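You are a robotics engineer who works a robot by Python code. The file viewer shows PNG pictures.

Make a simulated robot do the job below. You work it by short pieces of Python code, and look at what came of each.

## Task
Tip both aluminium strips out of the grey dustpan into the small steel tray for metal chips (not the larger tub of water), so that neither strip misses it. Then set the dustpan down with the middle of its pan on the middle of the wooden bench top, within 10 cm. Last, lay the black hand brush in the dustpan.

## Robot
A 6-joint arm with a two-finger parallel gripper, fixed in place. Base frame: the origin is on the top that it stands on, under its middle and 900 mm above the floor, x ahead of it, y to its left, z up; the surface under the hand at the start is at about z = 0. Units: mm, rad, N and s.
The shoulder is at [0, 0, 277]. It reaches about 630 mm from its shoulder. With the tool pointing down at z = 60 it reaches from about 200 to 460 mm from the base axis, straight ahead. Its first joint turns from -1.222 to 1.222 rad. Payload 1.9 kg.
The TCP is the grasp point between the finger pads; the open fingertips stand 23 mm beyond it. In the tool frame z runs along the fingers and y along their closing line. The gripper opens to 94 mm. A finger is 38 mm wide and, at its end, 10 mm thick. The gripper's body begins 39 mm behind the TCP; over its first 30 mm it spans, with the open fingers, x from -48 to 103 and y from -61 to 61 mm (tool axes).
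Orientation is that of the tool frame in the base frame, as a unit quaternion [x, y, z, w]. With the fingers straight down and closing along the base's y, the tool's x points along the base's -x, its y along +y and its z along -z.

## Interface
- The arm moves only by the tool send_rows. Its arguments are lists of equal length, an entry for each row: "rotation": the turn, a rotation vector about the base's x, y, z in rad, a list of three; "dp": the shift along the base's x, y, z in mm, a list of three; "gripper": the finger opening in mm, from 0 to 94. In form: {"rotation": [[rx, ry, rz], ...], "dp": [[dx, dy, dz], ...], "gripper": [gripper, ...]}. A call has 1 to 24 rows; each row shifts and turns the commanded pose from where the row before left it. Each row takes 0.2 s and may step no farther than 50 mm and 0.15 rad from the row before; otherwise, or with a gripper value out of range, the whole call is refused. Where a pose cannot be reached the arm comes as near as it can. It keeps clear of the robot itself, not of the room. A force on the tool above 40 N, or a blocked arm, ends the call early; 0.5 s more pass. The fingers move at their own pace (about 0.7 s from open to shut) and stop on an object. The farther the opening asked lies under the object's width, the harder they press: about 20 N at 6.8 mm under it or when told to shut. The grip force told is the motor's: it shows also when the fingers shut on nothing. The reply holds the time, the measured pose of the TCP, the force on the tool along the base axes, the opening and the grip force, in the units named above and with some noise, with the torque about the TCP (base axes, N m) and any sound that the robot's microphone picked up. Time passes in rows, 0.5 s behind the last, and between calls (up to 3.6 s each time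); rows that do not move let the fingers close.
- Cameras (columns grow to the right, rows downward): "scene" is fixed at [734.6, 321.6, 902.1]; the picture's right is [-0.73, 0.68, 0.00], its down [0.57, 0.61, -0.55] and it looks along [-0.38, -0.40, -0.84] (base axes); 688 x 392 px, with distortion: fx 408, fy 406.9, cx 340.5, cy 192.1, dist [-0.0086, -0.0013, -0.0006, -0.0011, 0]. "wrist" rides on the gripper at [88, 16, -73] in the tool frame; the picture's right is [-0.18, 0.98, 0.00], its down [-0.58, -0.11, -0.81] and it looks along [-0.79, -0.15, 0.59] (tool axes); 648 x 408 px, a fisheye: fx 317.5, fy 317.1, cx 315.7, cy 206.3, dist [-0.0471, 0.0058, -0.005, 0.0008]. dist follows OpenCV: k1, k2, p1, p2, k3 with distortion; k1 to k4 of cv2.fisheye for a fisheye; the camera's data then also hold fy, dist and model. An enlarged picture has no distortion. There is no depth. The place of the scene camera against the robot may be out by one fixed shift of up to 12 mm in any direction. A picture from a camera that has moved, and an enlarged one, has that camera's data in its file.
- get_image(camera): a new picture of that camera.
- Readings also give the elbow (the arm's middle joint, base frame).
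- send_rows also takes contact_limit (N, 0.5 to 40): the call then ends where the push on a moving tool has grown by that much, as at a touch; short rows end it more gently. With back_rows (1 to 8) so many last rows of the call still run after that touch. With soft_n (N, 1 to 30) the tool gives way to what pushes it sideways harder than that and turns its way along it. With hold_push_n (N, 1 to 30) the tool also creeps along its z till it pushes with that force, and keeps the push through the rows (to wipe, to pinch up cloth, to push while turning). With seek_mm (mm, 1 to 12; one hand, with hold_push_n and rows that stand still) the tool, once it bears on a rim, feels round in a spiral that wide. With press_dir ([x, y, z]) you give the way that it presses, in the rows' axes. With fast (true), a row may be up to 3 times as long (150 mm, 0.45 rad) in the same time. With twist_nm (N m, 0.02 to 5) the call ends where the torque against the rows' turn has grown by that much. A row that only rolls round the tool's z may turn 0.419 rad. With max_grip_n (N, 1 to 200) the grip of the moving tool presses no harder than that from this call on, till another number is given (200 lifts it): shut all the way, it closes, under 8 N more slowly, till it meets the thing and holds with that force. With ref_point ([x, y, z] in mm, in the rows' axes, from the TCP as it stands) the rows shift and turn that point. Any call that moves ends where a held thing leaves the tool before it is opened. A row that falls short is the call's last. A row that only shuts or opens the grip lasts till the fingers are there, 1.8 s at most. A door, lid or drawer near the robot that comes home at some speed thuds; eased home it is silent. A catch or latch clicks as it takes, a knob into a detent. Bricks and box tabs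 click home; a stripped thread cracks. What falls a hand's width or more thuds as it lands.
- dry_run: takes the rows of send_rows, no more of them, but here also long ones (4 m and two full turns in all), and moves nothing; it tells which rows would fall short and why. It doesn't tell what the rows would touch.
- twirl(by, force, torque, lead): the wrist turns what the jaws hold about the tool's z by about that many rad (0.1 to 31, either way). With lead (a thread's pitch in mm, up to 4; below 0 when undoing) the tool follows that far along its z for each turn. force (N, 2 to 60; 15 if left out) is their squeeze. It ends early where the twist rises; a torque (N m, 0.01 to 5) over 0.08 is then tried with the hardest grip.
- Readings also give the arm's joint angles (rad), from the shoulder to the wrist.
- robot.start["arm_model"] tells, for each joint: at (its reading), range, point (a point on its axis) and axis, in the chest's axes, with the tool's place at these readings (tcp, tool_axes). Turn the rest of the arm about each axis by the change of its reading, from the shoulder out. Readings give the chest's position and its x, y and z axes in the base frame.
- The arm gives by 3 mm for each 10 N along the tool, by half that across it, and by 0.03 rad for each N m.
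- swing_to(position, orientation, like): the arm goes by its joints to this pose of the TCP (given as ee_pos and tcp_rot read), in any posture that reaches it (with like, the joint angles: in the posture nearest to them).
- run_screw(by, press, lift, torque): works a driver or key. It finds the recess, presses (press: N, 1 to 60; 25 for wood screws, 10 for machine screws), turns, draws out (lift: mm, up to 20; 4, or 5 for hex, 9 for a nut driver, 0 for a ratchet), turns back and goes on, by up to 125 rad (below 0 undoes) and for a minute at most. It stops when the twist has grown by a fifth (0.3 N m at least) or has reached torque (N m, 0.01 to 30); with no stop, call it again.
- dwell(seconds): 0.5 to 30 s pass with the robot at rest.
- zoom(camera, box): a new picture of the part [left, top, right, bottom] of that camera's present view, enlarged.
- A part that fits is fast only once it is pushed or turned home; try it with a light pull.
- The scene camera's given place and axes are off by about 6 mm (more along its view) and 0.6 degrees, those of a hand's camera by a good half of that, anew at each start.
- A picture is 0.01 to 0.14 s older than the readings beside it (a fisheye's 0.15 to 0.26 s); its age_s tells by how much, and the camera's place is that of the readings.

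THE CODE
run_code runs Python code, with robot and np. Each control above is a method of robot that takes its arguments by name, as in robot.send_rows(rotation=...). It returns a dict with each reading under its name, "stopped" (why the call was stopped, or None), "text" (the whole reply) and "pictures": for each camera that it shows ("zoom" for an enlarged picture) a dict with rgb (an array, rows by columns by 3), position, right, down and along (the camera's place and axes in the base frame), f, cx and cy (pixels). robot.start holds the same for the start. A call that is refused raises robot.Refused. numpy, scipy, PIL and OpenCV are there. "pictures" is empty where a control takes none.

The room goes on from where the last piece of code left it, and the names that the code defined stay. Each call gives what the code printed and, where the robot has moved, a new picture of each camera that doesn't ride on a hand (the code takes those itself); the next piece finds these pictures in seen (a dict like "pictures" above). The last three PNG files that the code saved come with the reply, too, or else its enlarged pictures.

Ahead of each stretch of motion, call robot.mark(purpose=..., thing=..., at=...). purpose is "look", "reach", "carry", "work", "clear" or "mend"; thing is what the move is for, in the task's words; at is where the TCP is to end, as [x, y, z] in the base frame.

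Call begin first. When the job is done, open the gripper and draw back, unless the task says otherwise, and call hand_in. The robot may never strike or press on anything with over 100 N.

Request:
begin()

```text
The code runs in /workdir/runs/start0.
time: 0.0
ee_pos: [251.0, -127.2, 415.5]
tcp_rot: [0.0, 1.0, 0.0, -0.001]
force: [-0.7, -0.5, 0.3]
torque: [-0.02, 0.02, -0.02]
opening: 93.9
grasp_force: 0.1
joint angles: [0.471, 0.241, 0.0, 1.148, -0.766, 2.183, -1.237]
elbow: [75.5, -39.2, 521.0]
chest position: [-0.7, 0.8, 277.2]
chest axes: [[1.0, 0.0, 0.0], [0.0, 1.0, 0.0], [0.0, 0.0, 1.0]]
at 0 s; pictures: scene
```

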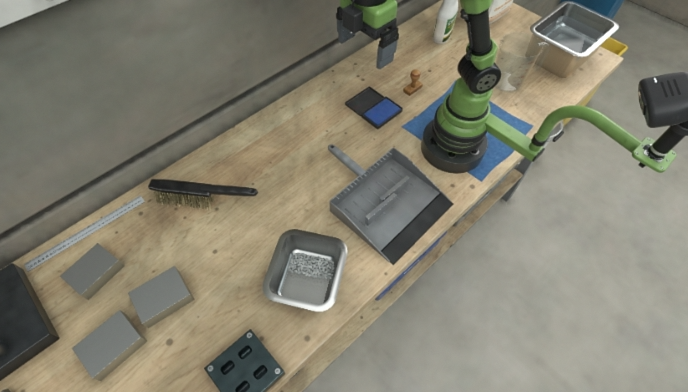

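```python
import numpy as np, cv2
from PIL import Image
print(robot.start.keys())
print(robot.start["arm_model"])
print({k:v for k,v in robot.start['pictures']['scene'].items() if k!='rgb'})
def sv(p,n,s=1):
    im=Image.fromarray(p['rgb'] if isinstance(p,dict) else p)
    if s!=1: im=im.resize((int(im.width*s),int(im.height*s)),Image.LANCZOS)
    im.save(n)
r=robot.get_image(camera='wrist'); w0=r['pictures']['wrist']; print({k:v for k,v in w0.items() if k!='rgb'})
sv(w0,'w0.png',2)
r=robot.get_image(camera='scene'); s0=r['pictures']['scene']; sv(s0,'s0.png',2)
r=robot.zoom(camera='scene',box=[310,130,470,280]); z0=r['pictures']['zoom']; sv(z0,'z0.png'); print({k:v for k,v in z0.items() if k!='rgb'},z0['rgb'].shape)
```

```text
dict_keys(['stopped', 'text', 'time', 'ee_pos', 'tcp_rot', 'force', 'torque', 'opening', 'grasp_force', 'joint angles', 'elbow', 'chest position', 'chest axes', 'pictures', 'arm_model'])
{'at': [0.47176, 0.24086, 0.0, 1.14825, -0.7669, 2.18288, -1.23814], 'range': [[-1.18682, 1.18682], [-1.46608, 2.05949], [0.0, 0.0], [0.03491, 2.56563], [-2.86234, 2.86234], [-2.86234, 2.86234], [-3.00197, 3.00197]], 'point': [[0.0, 0.0, -107.0], [0.0, 0.0, 0.0], [16.4, -8.4, 75.1], [75.8, -38.7, 244.4], [128.6, -65.6, 280.0], [249.2, -127.1, 304.9], [249.2, -127.2, 244.9]], 'axis': [[0.0, 0.0, -1.0], [0.4545, 0.8908, 0.0], [0.0, 0.0, 0.0], [0.4545, 0.8908, 0.0], [0.8761, -0.447, 0.1807], [0.8183, 0.2825, -0.5006], [-0.0003, -0.0007, -1.0]], 'slides': [False, False, False, False, False, False, False], 'tcp': [249.2, -127.3, 137.9], 'tool_axes': [[-1.0, 0.0, 0.0003], [0.0, 1.0, -0.0007], [-0.0003, -0.0007, -1.0]]}
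{'position': array([734.6, 321.6, 902.1]), 'right': array([-0.7289,  0.6846,  0.    ]), 'down': array([ 0.572 ,  0.609 , -0.5496]), 'along': array([-0.3762, -0.4006, -0.8355]), 'f': 408.0, 'cx': 340.5, 'cy': 192.1, 'fy': 406.9, 'dist': array([-0.0086, -0.0013, -0.0006, -0.0011,  0.    ]), 'model': 'radial', 'age_s': 0.04}
{'position': array([ 162.3, -110.2,  488.3]), 'right': array([ 0.1833,  0.9831, -0.0015]), 'down': array([ 0.5825, -0.1073,  0.8057]), 'along': array([ 0.7919, -0.1485, -0.5923]), 'f': 317.5, 'cx': 315.7, 'cy': 206.3, 'fy': 317.1, 'dist': array([-0.0471,  0.0058, -0.005 ,  0.0008]), 'model': 'fisheye', 'age_s': 0.191}
{'position': array([734.6, 321.6, 902.1]), 'right': array([-0.7289,  0.6846,  0.    ]), 'down': array([ 0.572 ,  0.609 , -0.5496]), 'along': array([-0.3762, -0.4006, -0.8355]), 'f': 1052.0, 'cx': 215.9, 'cy': 160.7, 'age_s': 0.04} (389, 688, 3)
at 0 s; pictures: w0.png, s0.png, z0.png
```

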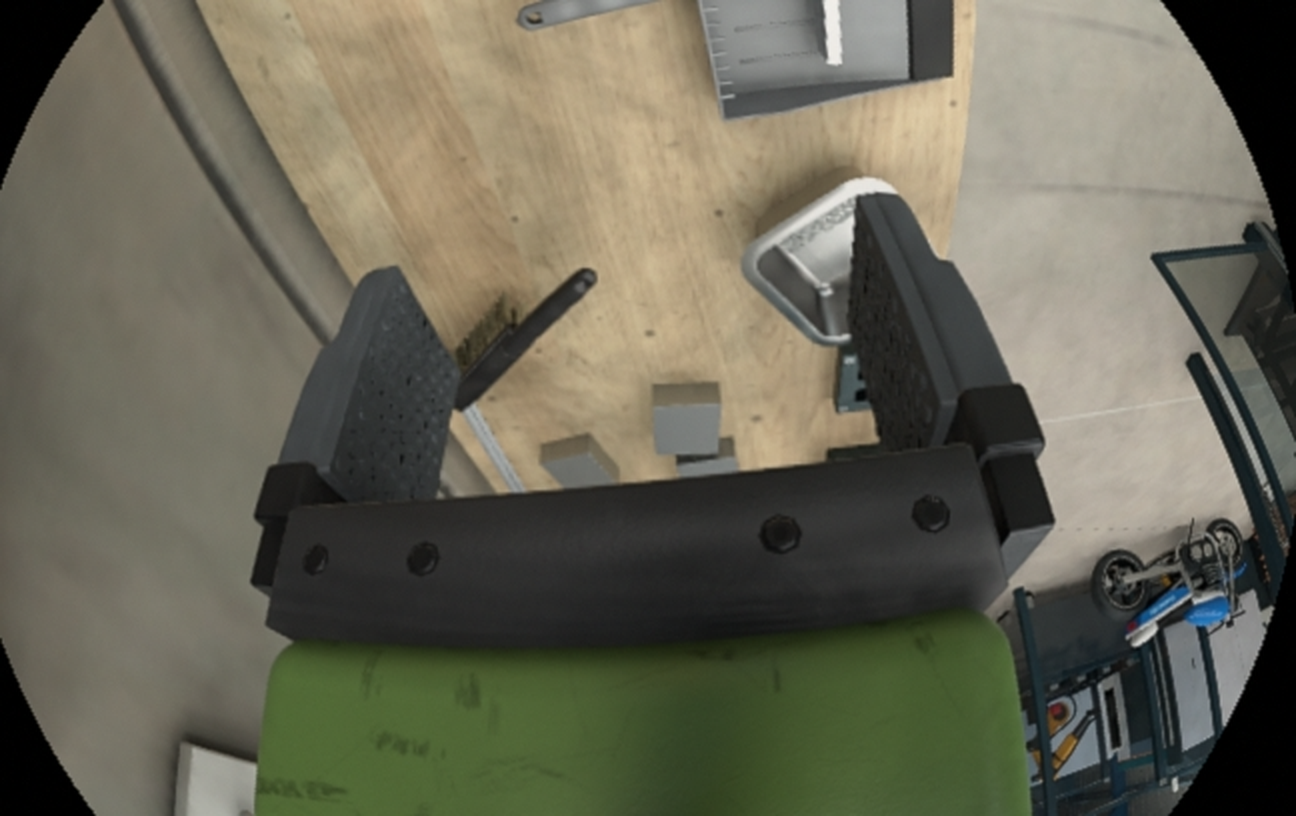

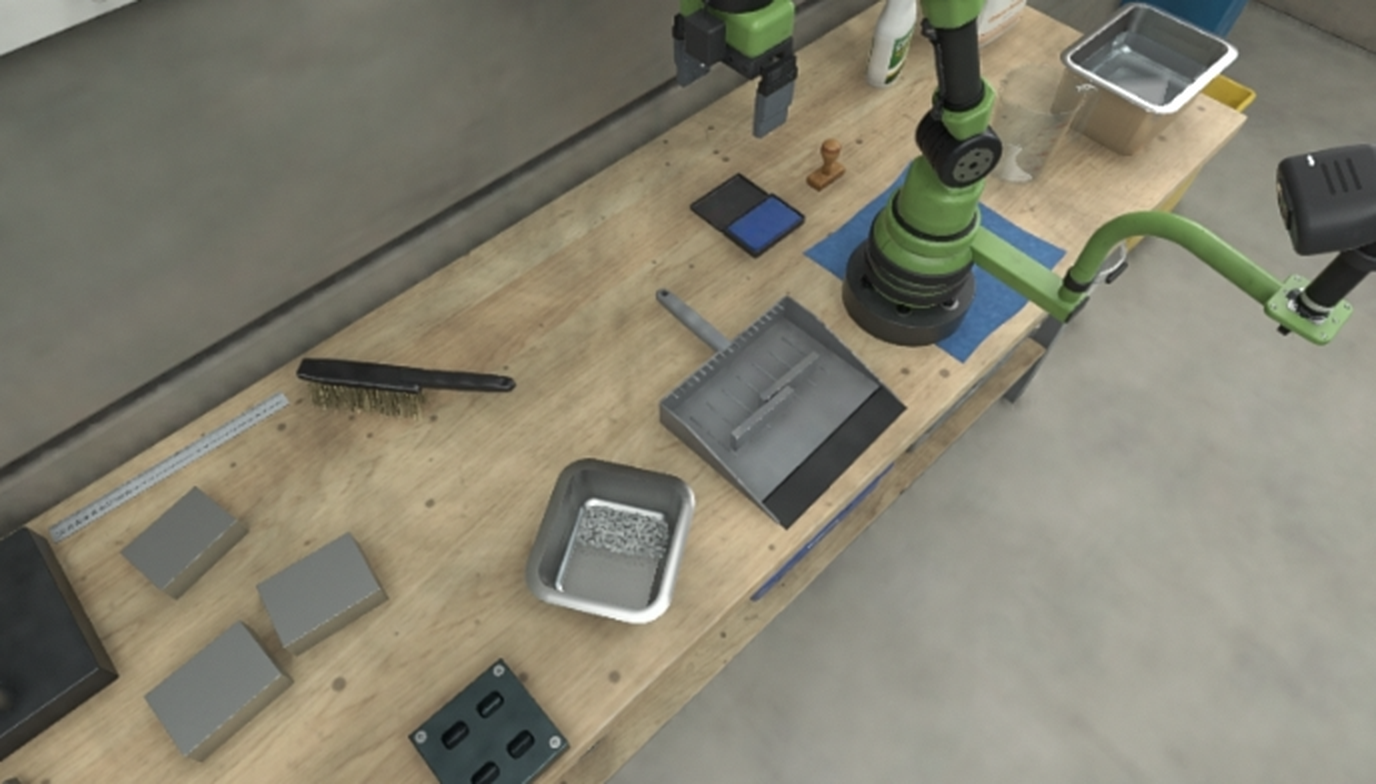

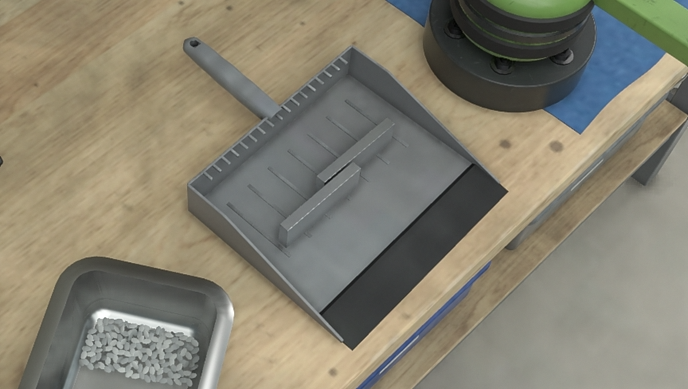

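```python
def ray(p,u,v):
    if p.get('model')=='fisheye':
        K=np.array([[p['f'],0,p['cx']],[0,p['fy'],p['cy']],[0,0,1]])
        x,y=cv2.fisheye.undistortPoints(np.array([[[u,v]]],float),K,np.array(p['dist'],float))[0,0]
    elif 'dist' in p:
        K=np.array([[p['f'],0,p['cx']],[0,p['fy'],p['cy']],[0,0,1]])
        x,y=cv2.undistortPoints(np.array([[[u,v]]],float),K,np.array(p['dist'],float))[0,0]
    else:
        x,y=(u-p['cx'])/p['f'],(v-p['cy'])/p['f']
    d=x*np.array(p['right'])+y*np.array(p['down'])+np.array(p['along'])
    return np.array(p['position'],float),d/np.linalg.norm(d)
def onz(p,u,v,z=0):
    o,d=ray(p,u,v); return o+d*(z-o[2])/d[2]
def proj(p,X):
    X=np.atleast_2d(np.array(X,float))-p['position']
    C=np.stack([X@p['right'],X@p['down'],X@p['along']],1)
    K=np.array([[p['f'],0,p['cx']],[0,p.get('fy',p['f']),p['cy']],[0,0,1]])
    if p.get('model')=='fisheye':
        r=np.hypot(C[:,0],C[:,1]);th=np.arctan2(r,C[:,2]);k=p['dist']
        td=th*(1+k[0]*th**2+k[1]*th**4+k[2]*th**6+k[3]*th**8)
        return np.stack([K[0,0]*td*C[:,0]/r+K[0,2],K[1,1]*td*C[:,1]/r+K[1,2]],1)
    return cv2.projectPoints(C,np.zeros(3),np.zeros(3),K,np.array(p.get('dist',np.zeros(5)),float))[0][:,0]
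def tri(*obs):
    A=np.zeros((3,3));b=np.zeros(3);rs=[]
    for p,u,v in obs:
        o,d=ray(p,u,v);M=np.eye(3)-np.outer(d,d);A+=M;b+=M@o;rs.append((o,M))
    X=np.linalg.solve(A,b)
    return X,[round(float(np.linalg.norm(M@(X-o))),1) for o,M in rs]
np.set_printoptions(precision=3,suppress=True)
def zm(cam,box,n,s=2):
    p=robot.zoom(camera=cam,box=box)['pictures']['zoom']; sv(p,n,s); return p
z1=zm('scene',[315,135,430,200],'z1.png')
z2=zm('scene',[230,220,390,320],'z2.png')
z3=zm('scene',[140,160,270,230],'z3.png')
```

```text
at 0 s; pictures: z1.png, z2.png, z3.png
```

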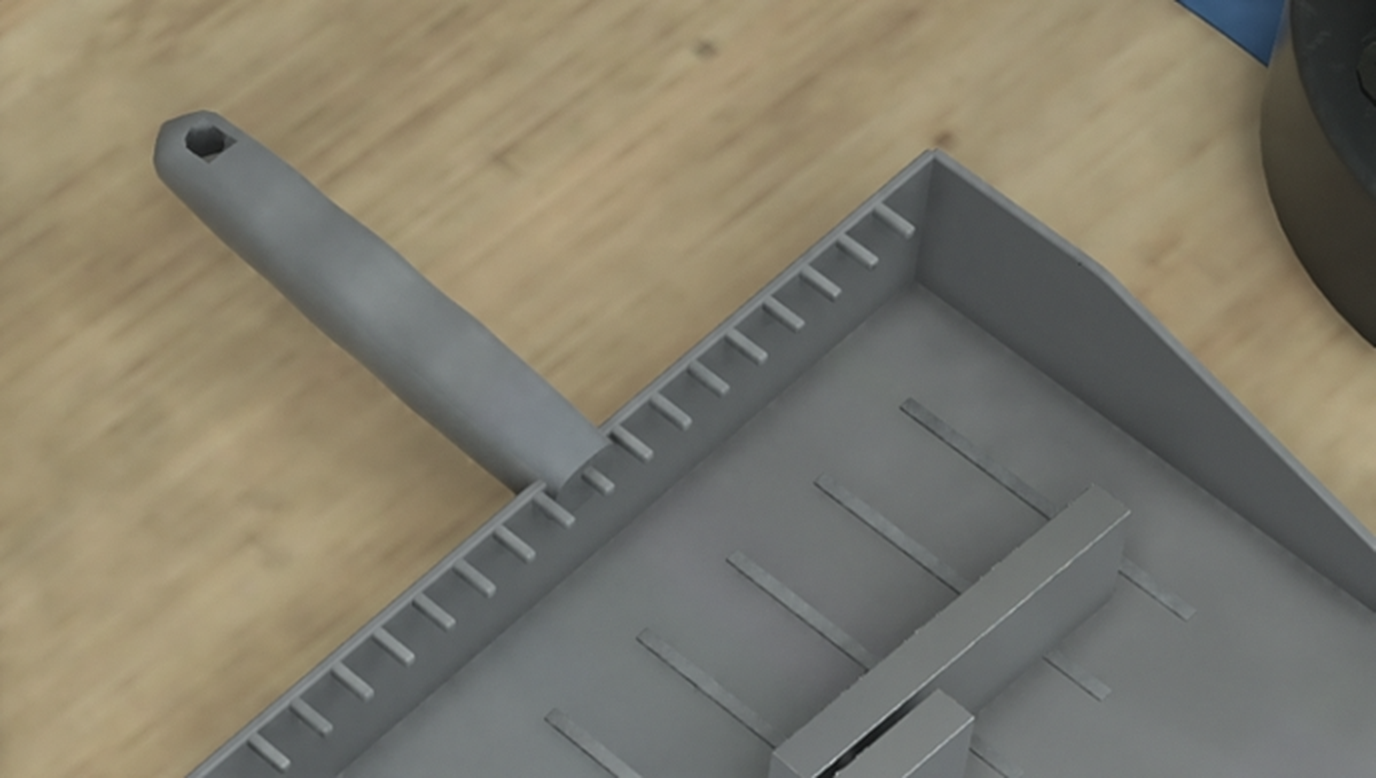

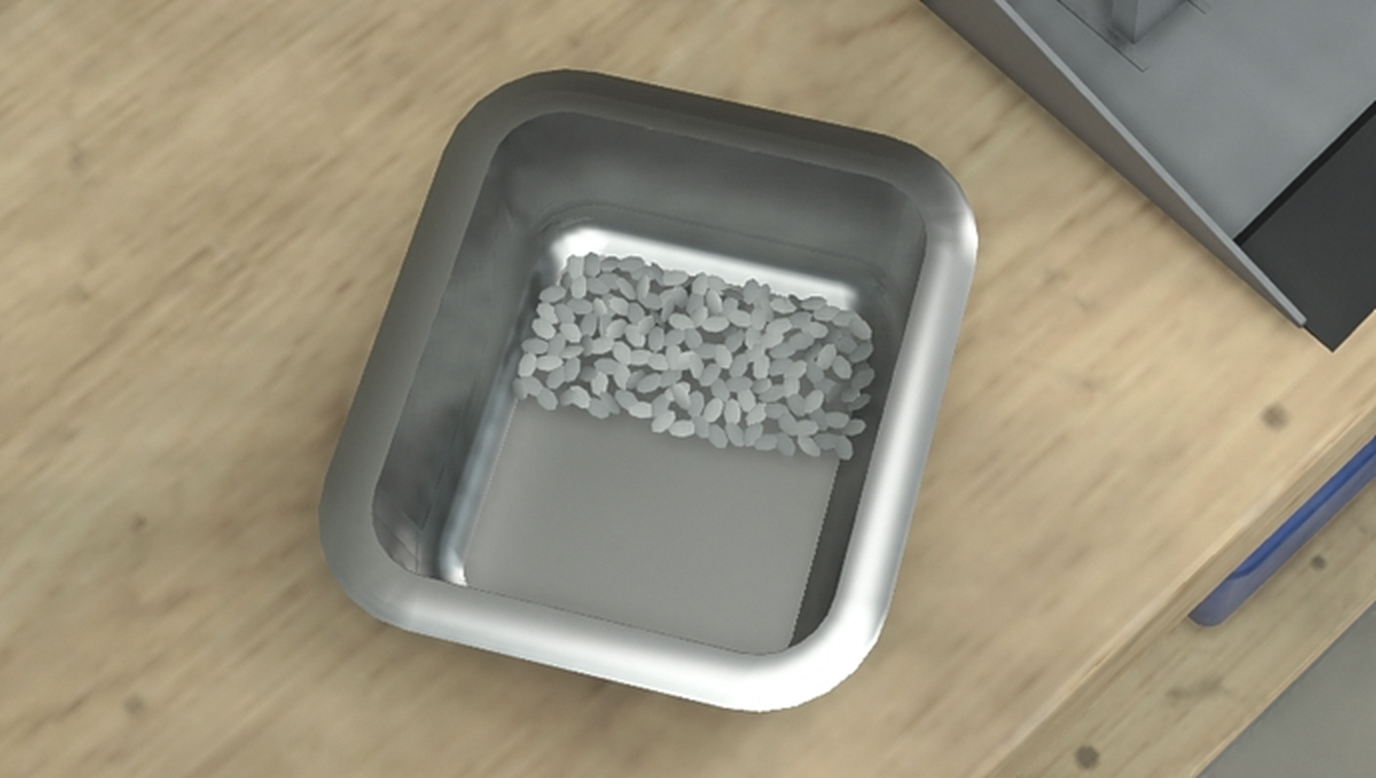

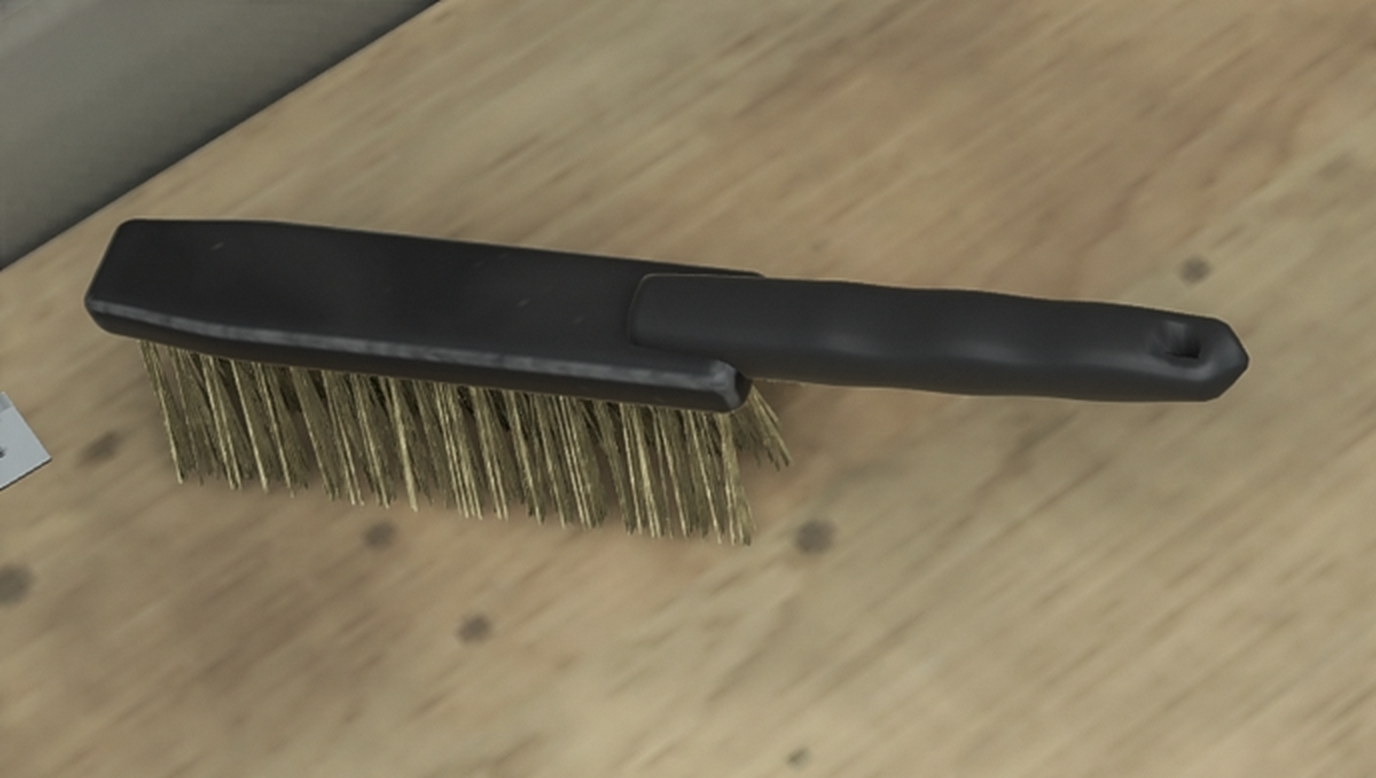

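```python
wz1=zm('wrist',[240,0,500,100],'wz1.png')
wz2=zm('wrist',[350,70,490,190],'wz2.png')
wz3=zm('wrist',[200,90,380,230],'wz3.png')
for p in (wz1,wz2,wz3): print({k:v for k,v in p.items() if k!='rgb'},p['rgb'].shape)
```

```text
{'position': array([ 162.3, -110.2,  488.3]), 'right': array([ 0.183,  0.983, -0.002]), 'down': array([ 0.583, -0.107,  0.806]), 'along': array([ 0.792, -0.148, -0.592]), 'f': 566.6, 'cx': 167.2, 'cy': 693.7, 'age_s': 0.191} (648, 648, 3)
{'position': array([ 162.3, -110.2,  488.3]), 'right': array([ 0.183,  0.983, -0.002]), 'down': array([ 0.583, -0.107,  0.806]), 'along': array([ 0.792, -0.148, -0.592]), 'f': 1130.5, 'cx': -122.9, 'cy': 654.9, 'age_s': 0.191} (648, 648, 3)
{'position': array([ 162.3, -110.2,  488.3]), 'right': array([ 0.183,  0.983, -0.002]), 'down': array([ 0.583, -0.107,  0.806]), 'along': array([ 0.792, -0.148, -0.592]), 'f': 1038.2, 'cx': 422.4, 'cy': 495.5, 'age_s': 0.191} (648, 648, 3)
at 0 s; pictures: wz1.png, wz2.png, wz3.png
```

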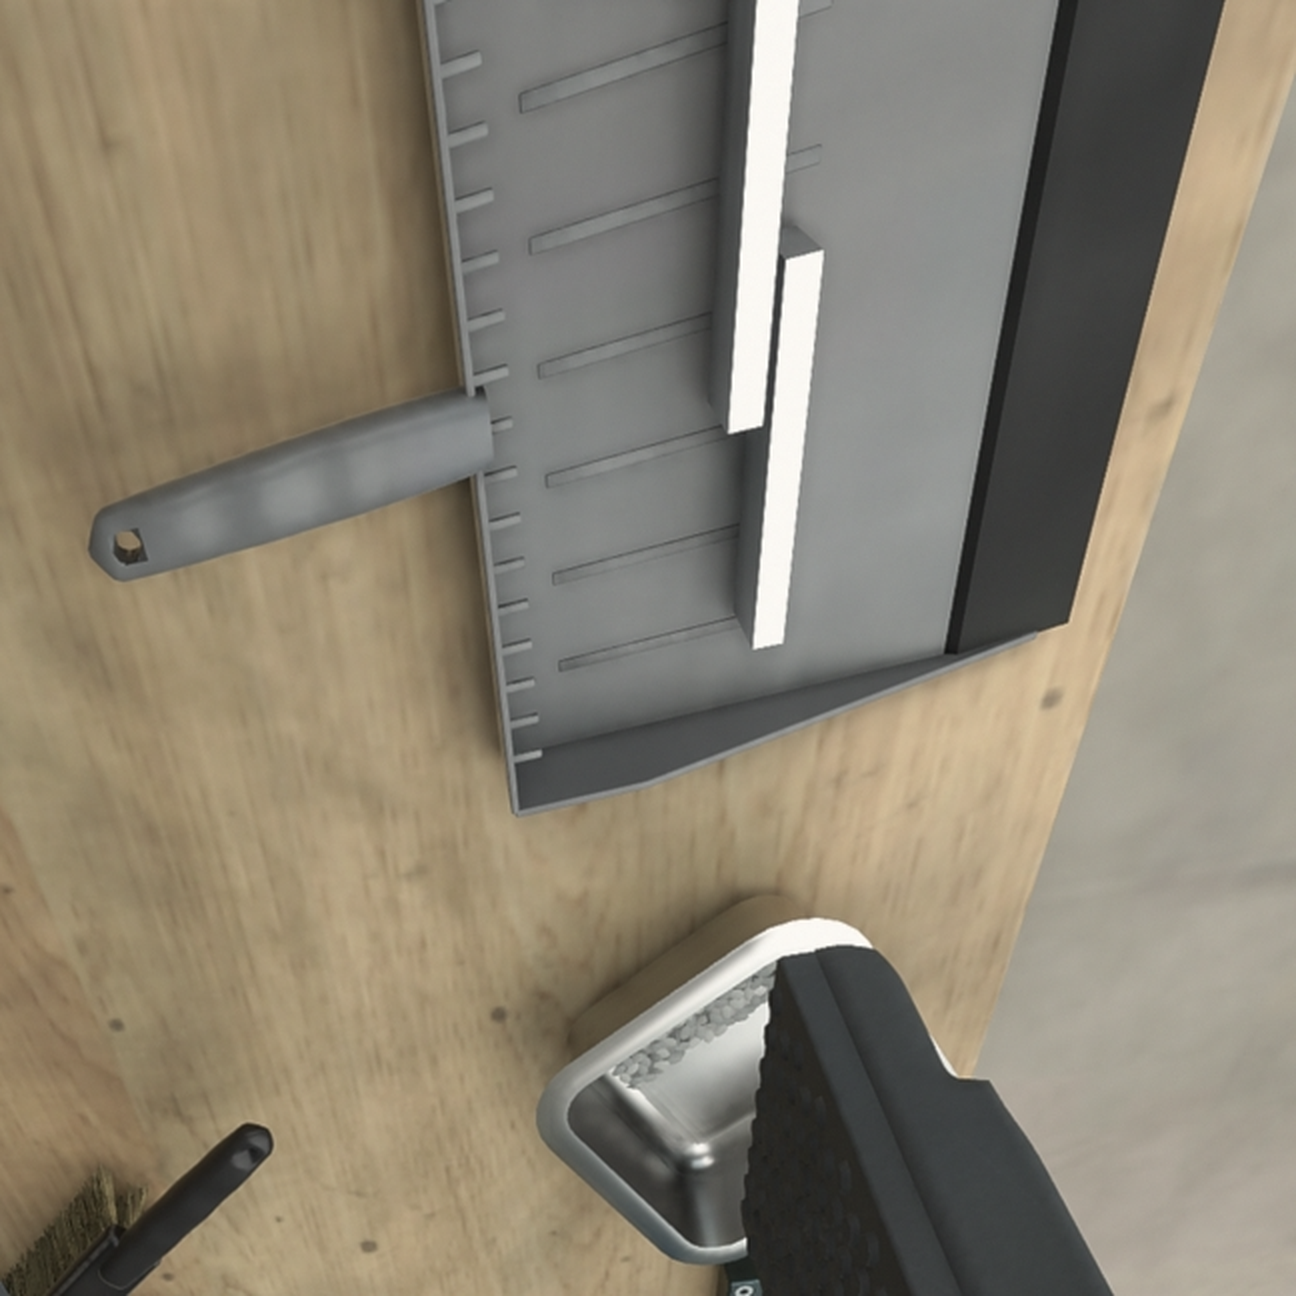

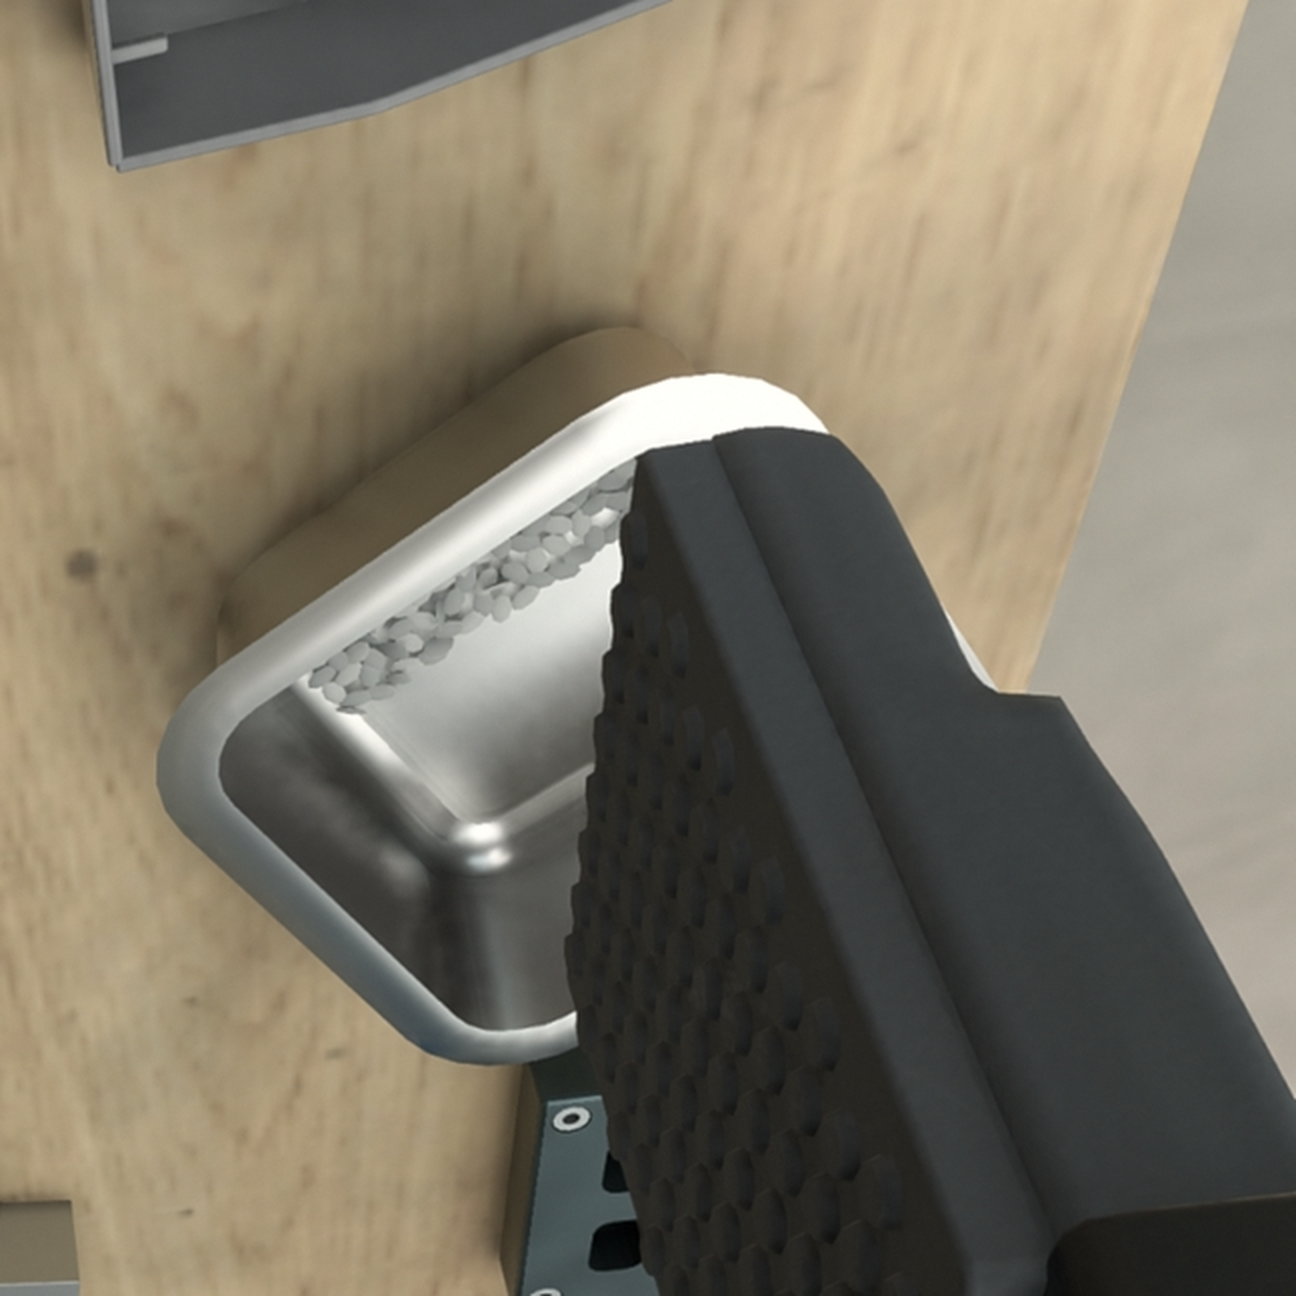

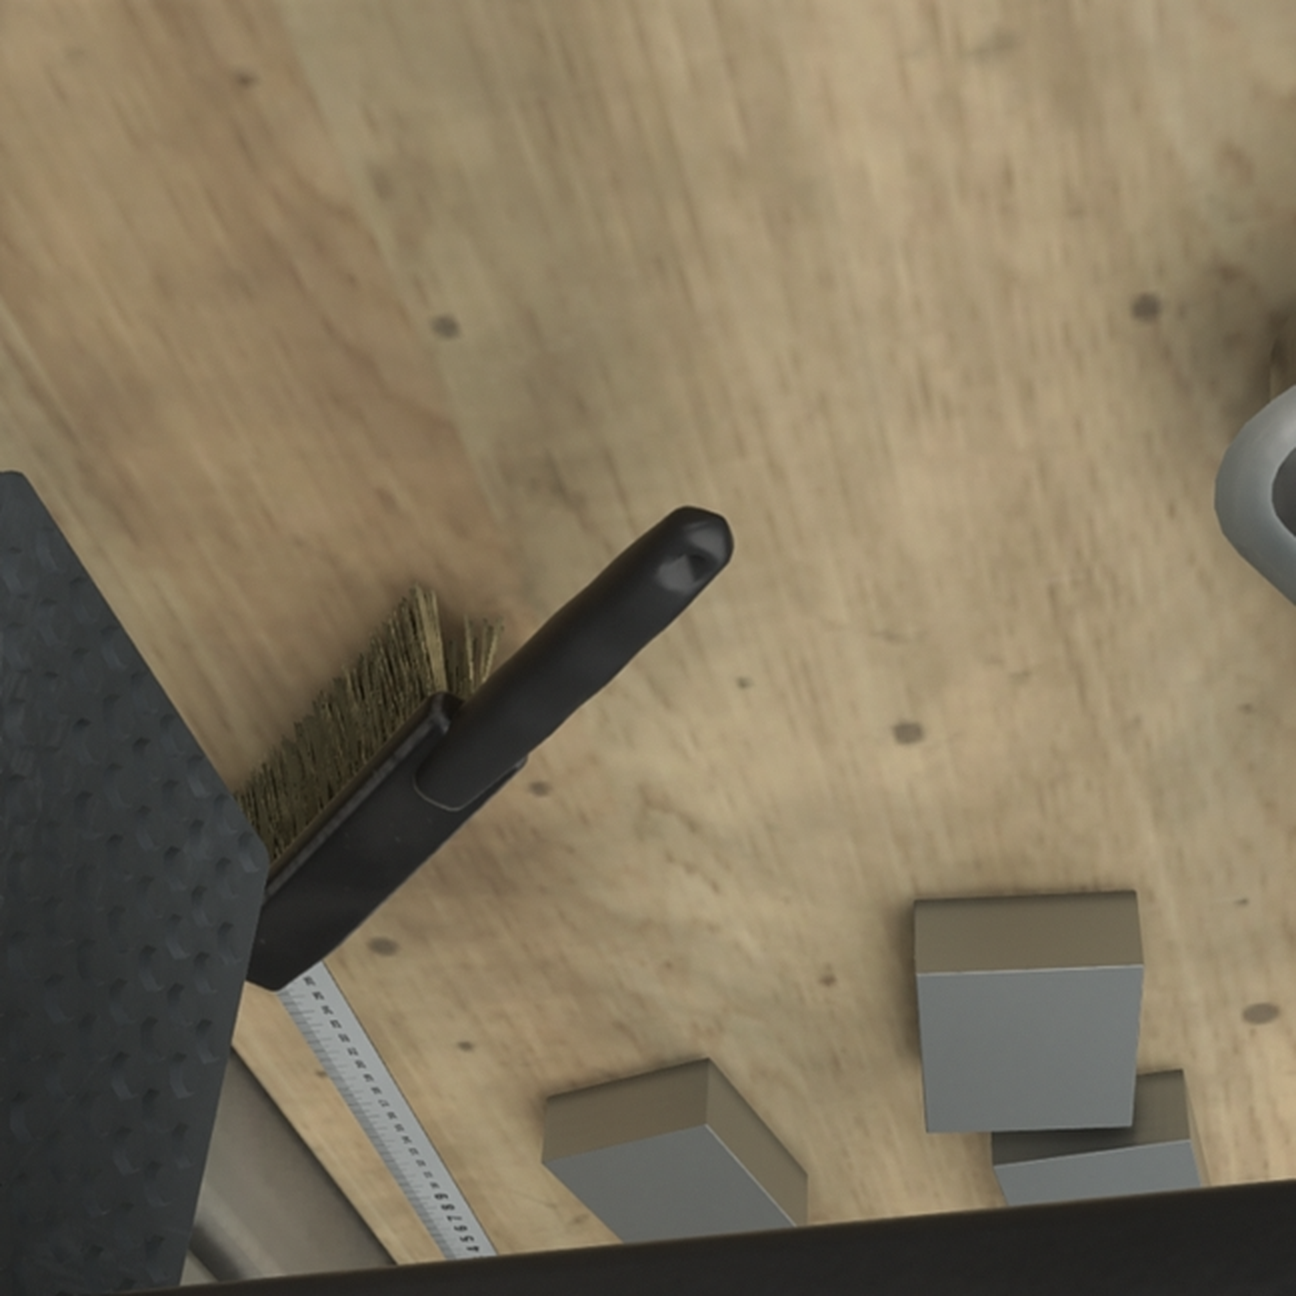

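```python
def h(p,U,V,s=2): return (p,(U+.5)/s-.5,(V+.5)/s-.5)
P={'hole':[h(z1,207,140),h(wz1,130,546)],
'backtop+x':[(z0,188,183),h(wz1,516,813)],
'lip+x':[h(z2,1333,351),h(wz1,1069,623)],
'knot1':[h(z2,1274,415),h(wz1,1051,698)],
'knot2':[h(z3,1195,268),h(wz3,445,326)],
'knot3':[h(z3,474,628),h(wz3,539,789)],
'knot4':[h(z3,797,757),h(wz3,743,683)],
'knot5':[h(z3,10,583),h(wz3,383,946)],
'knot6':[h(s0,430,503),h(wz3,907,732)],
'knot7':[h(s0,338,684),h(wz3,1260,1013)],
'bhole':[h(z3,1180,338),h(wz3,688,568)],
'bhandleroot':[h(z3,636,305),h(wz3,435,803)],
'hroot':[h(z1,580,466),h(wz1,490,425)],
'midtooth':[h(z1,610,487),h(wz1,512,424)],
'stripA+x':[h(z1,795,764),h(wz1,745,431)],
'stripB-x':[h(z1,956,703),h(wz1,804,255)],
'stripB+x':[(z0,283,227),h(wz1,768,646)],
}
for k,o in P.items(): print(k,*tri(*o),onz(*o[0]),onz(*o[1]))
def topview(p,x0,x1,y0,y1,z=0,res=1.5):
    xs=np.arange(x0,x1,res);ys=np.arange(y1,y0,-res)
    X,Y=np.meshgrid(xs,ys)
    uv=proj(p,np.stack([X.ravel(),Y.ravel(),np.full(X.size,z)],1)).reshape(*X.shape,2).astype(np.float32)
    im=cv2.remap(p['rgb'],uv[...,0],uv[...,1],cv2.INTER_CUBIC)
    im=np.ascontiguousarray(im)
    for x in range(int(np.ceil(x0/100))*100,int(x1),100):
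        u=int((x-x0)/res); cv2.line(im,(u,0),(u,im.shape[0]),(255,255,0),1) if x%500==0 else cv2.line(im,(u,0),(u,12),(255,255,0),1); cv2.putText(im,str(x),(u+2,24),0,.4,(255,0,0))
    for y in range(int(np.ceil(y0/100))*100,int(y1),100):
        v=int((y1-y)/res); cv2.line(im,(0,v),(12 if y else im.shape[1],v),(255,255,0),1); cv2.putText(im,str(y),(14,v),0,.4,(255,0,0))
    return im
sv(topview(s0,-900,1300,-650,400),'top.png')
```

```text
hole [ 277.17  -197.265   69.443] [0.4, 0.4] [ 239.127 -240.946    0.   ] [ 295.998 -211.313    0.   ]
backtop+x [389.854 -83.429  55.522] [0.6, 0.6] [ 367.495 -110.572    0.   ] [418.657 -79.453  -0.   ]
lip+x [381.753 127.565   6.113] [0.0, 0.0] [379.376 126.208   0.   ] [384.509 130.615   0.   ]
knot1 [409.195 129.448   4.983] [0.4, 0.4] [407.642 128.084   0.   ] [411.505 132.234   0.   ]
knot2 [ 483.839 -282.728   10.167] [1.8, 1.8] [ 481.242 -291.694    0.   ] [ 489.578 -284.581    0.   ]
knot3 [ 670.617 -315.45     8.988] [2.8, 2.8] [ 670.462 -325.316    0.   ] [ 677.829 -316.293    0.   ]
knot4 [ 633.847 -234.667    8.133] [2.5, 2.5] [ 633.508 -242.603    0.   ] [ 639.895 -234.34     0.   ]
knot5 [ 745.032 -400.742    9.73 ] [3.5, 3.5] [ 745.66 -413.12    0.  ] [ 753.69  -402.586    0.   ]
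knot6 [ 667.075 -186.24     7.647] [2.9, 2.9] [ 667.307 -193.765    0.   ] [ 672.802 -184.799    0.   ]
knot7 [855.53  -75.07    5.822] [4.3, 4.3] [858.049 -82.096   0.   ] [859.777 -71.141  -0.   ]
bhole [ 517.978 -220.272   81.833] [2.1, 2.1] [ 496.754 -277.001    0.   ] [ 587.792 -239.996    0.   ]
bhandleroot [ 602.357 -319.997   73.185] [1.8, 1.8] [ 590.851 -379.096    0.   ] [ 678.241 -354.679    0.   ]
hroot [271.873 -84.466  55.056] [0.6, 0.6] [ 242.105 -111.385    0.   ] [285.425 -80.671   0.   ]
midtooth [272.001 -76.993  55.514] [0.7, 0.7] [ 241.293 -102.508    0.   ] [286.517 -73.359   0.   ]
stripA+x [289.072  -5.565  45.205] [1.2, 1.2] [264.791 -21.818   0.   ] [302.807   4.046   0.   ]
stripB-x [252.434   6.837  43.759] [1.0, 1.0] [227.163  -8.446  -0.   ] [261.968  17.509   0.   ]
stripB+x [353.101   7.609  43.859] [0.3, 0.3] [333.755  -8.654   0.   ] [371.764  19.455  -0.   ]
at 0 s; pictures: top.png
```

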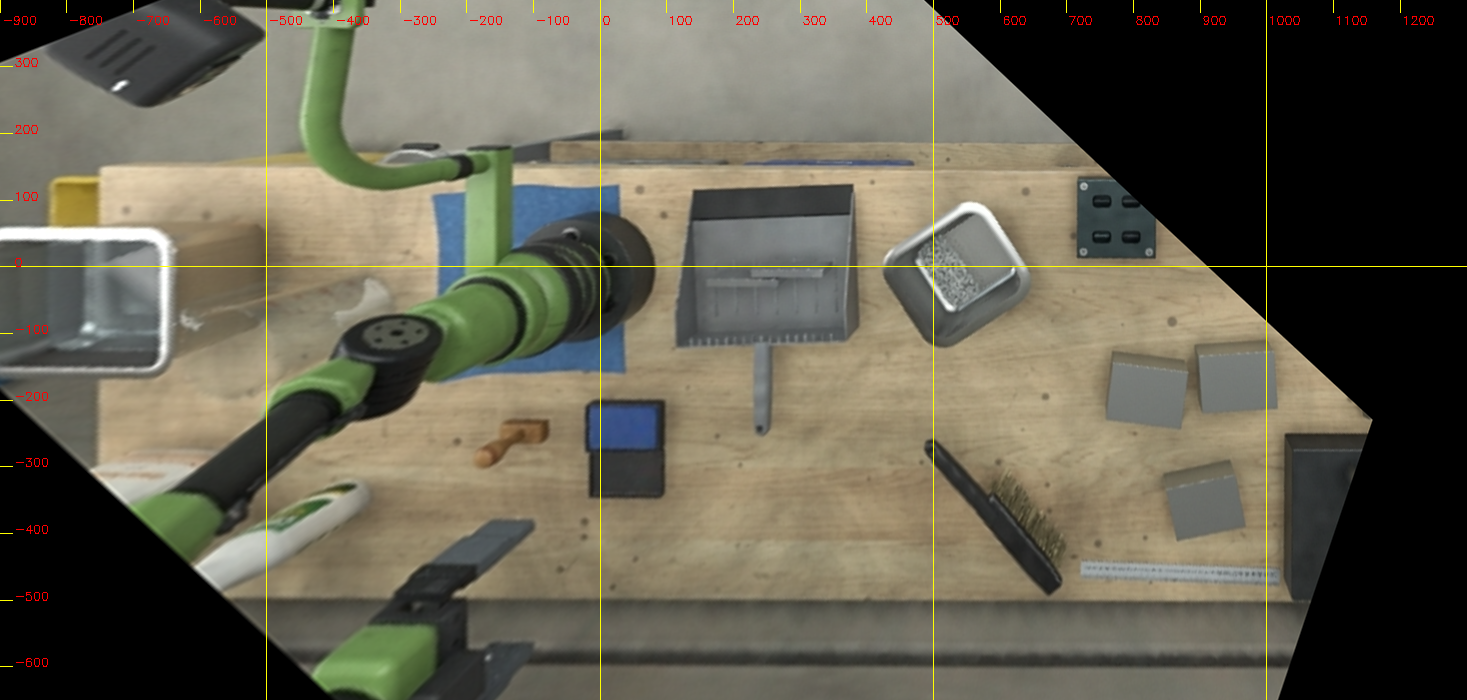

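```python
z4=zm('scene',[325,0,425,75],'z4.png')
z5=zm('scene',[360,165,460,230],'z5.png')
wz4=zm('wrist',[430,5,490,60],'wz4.png')
```

```text
at 0 s; pictures: z4.png, z5.png, wz4.png
```

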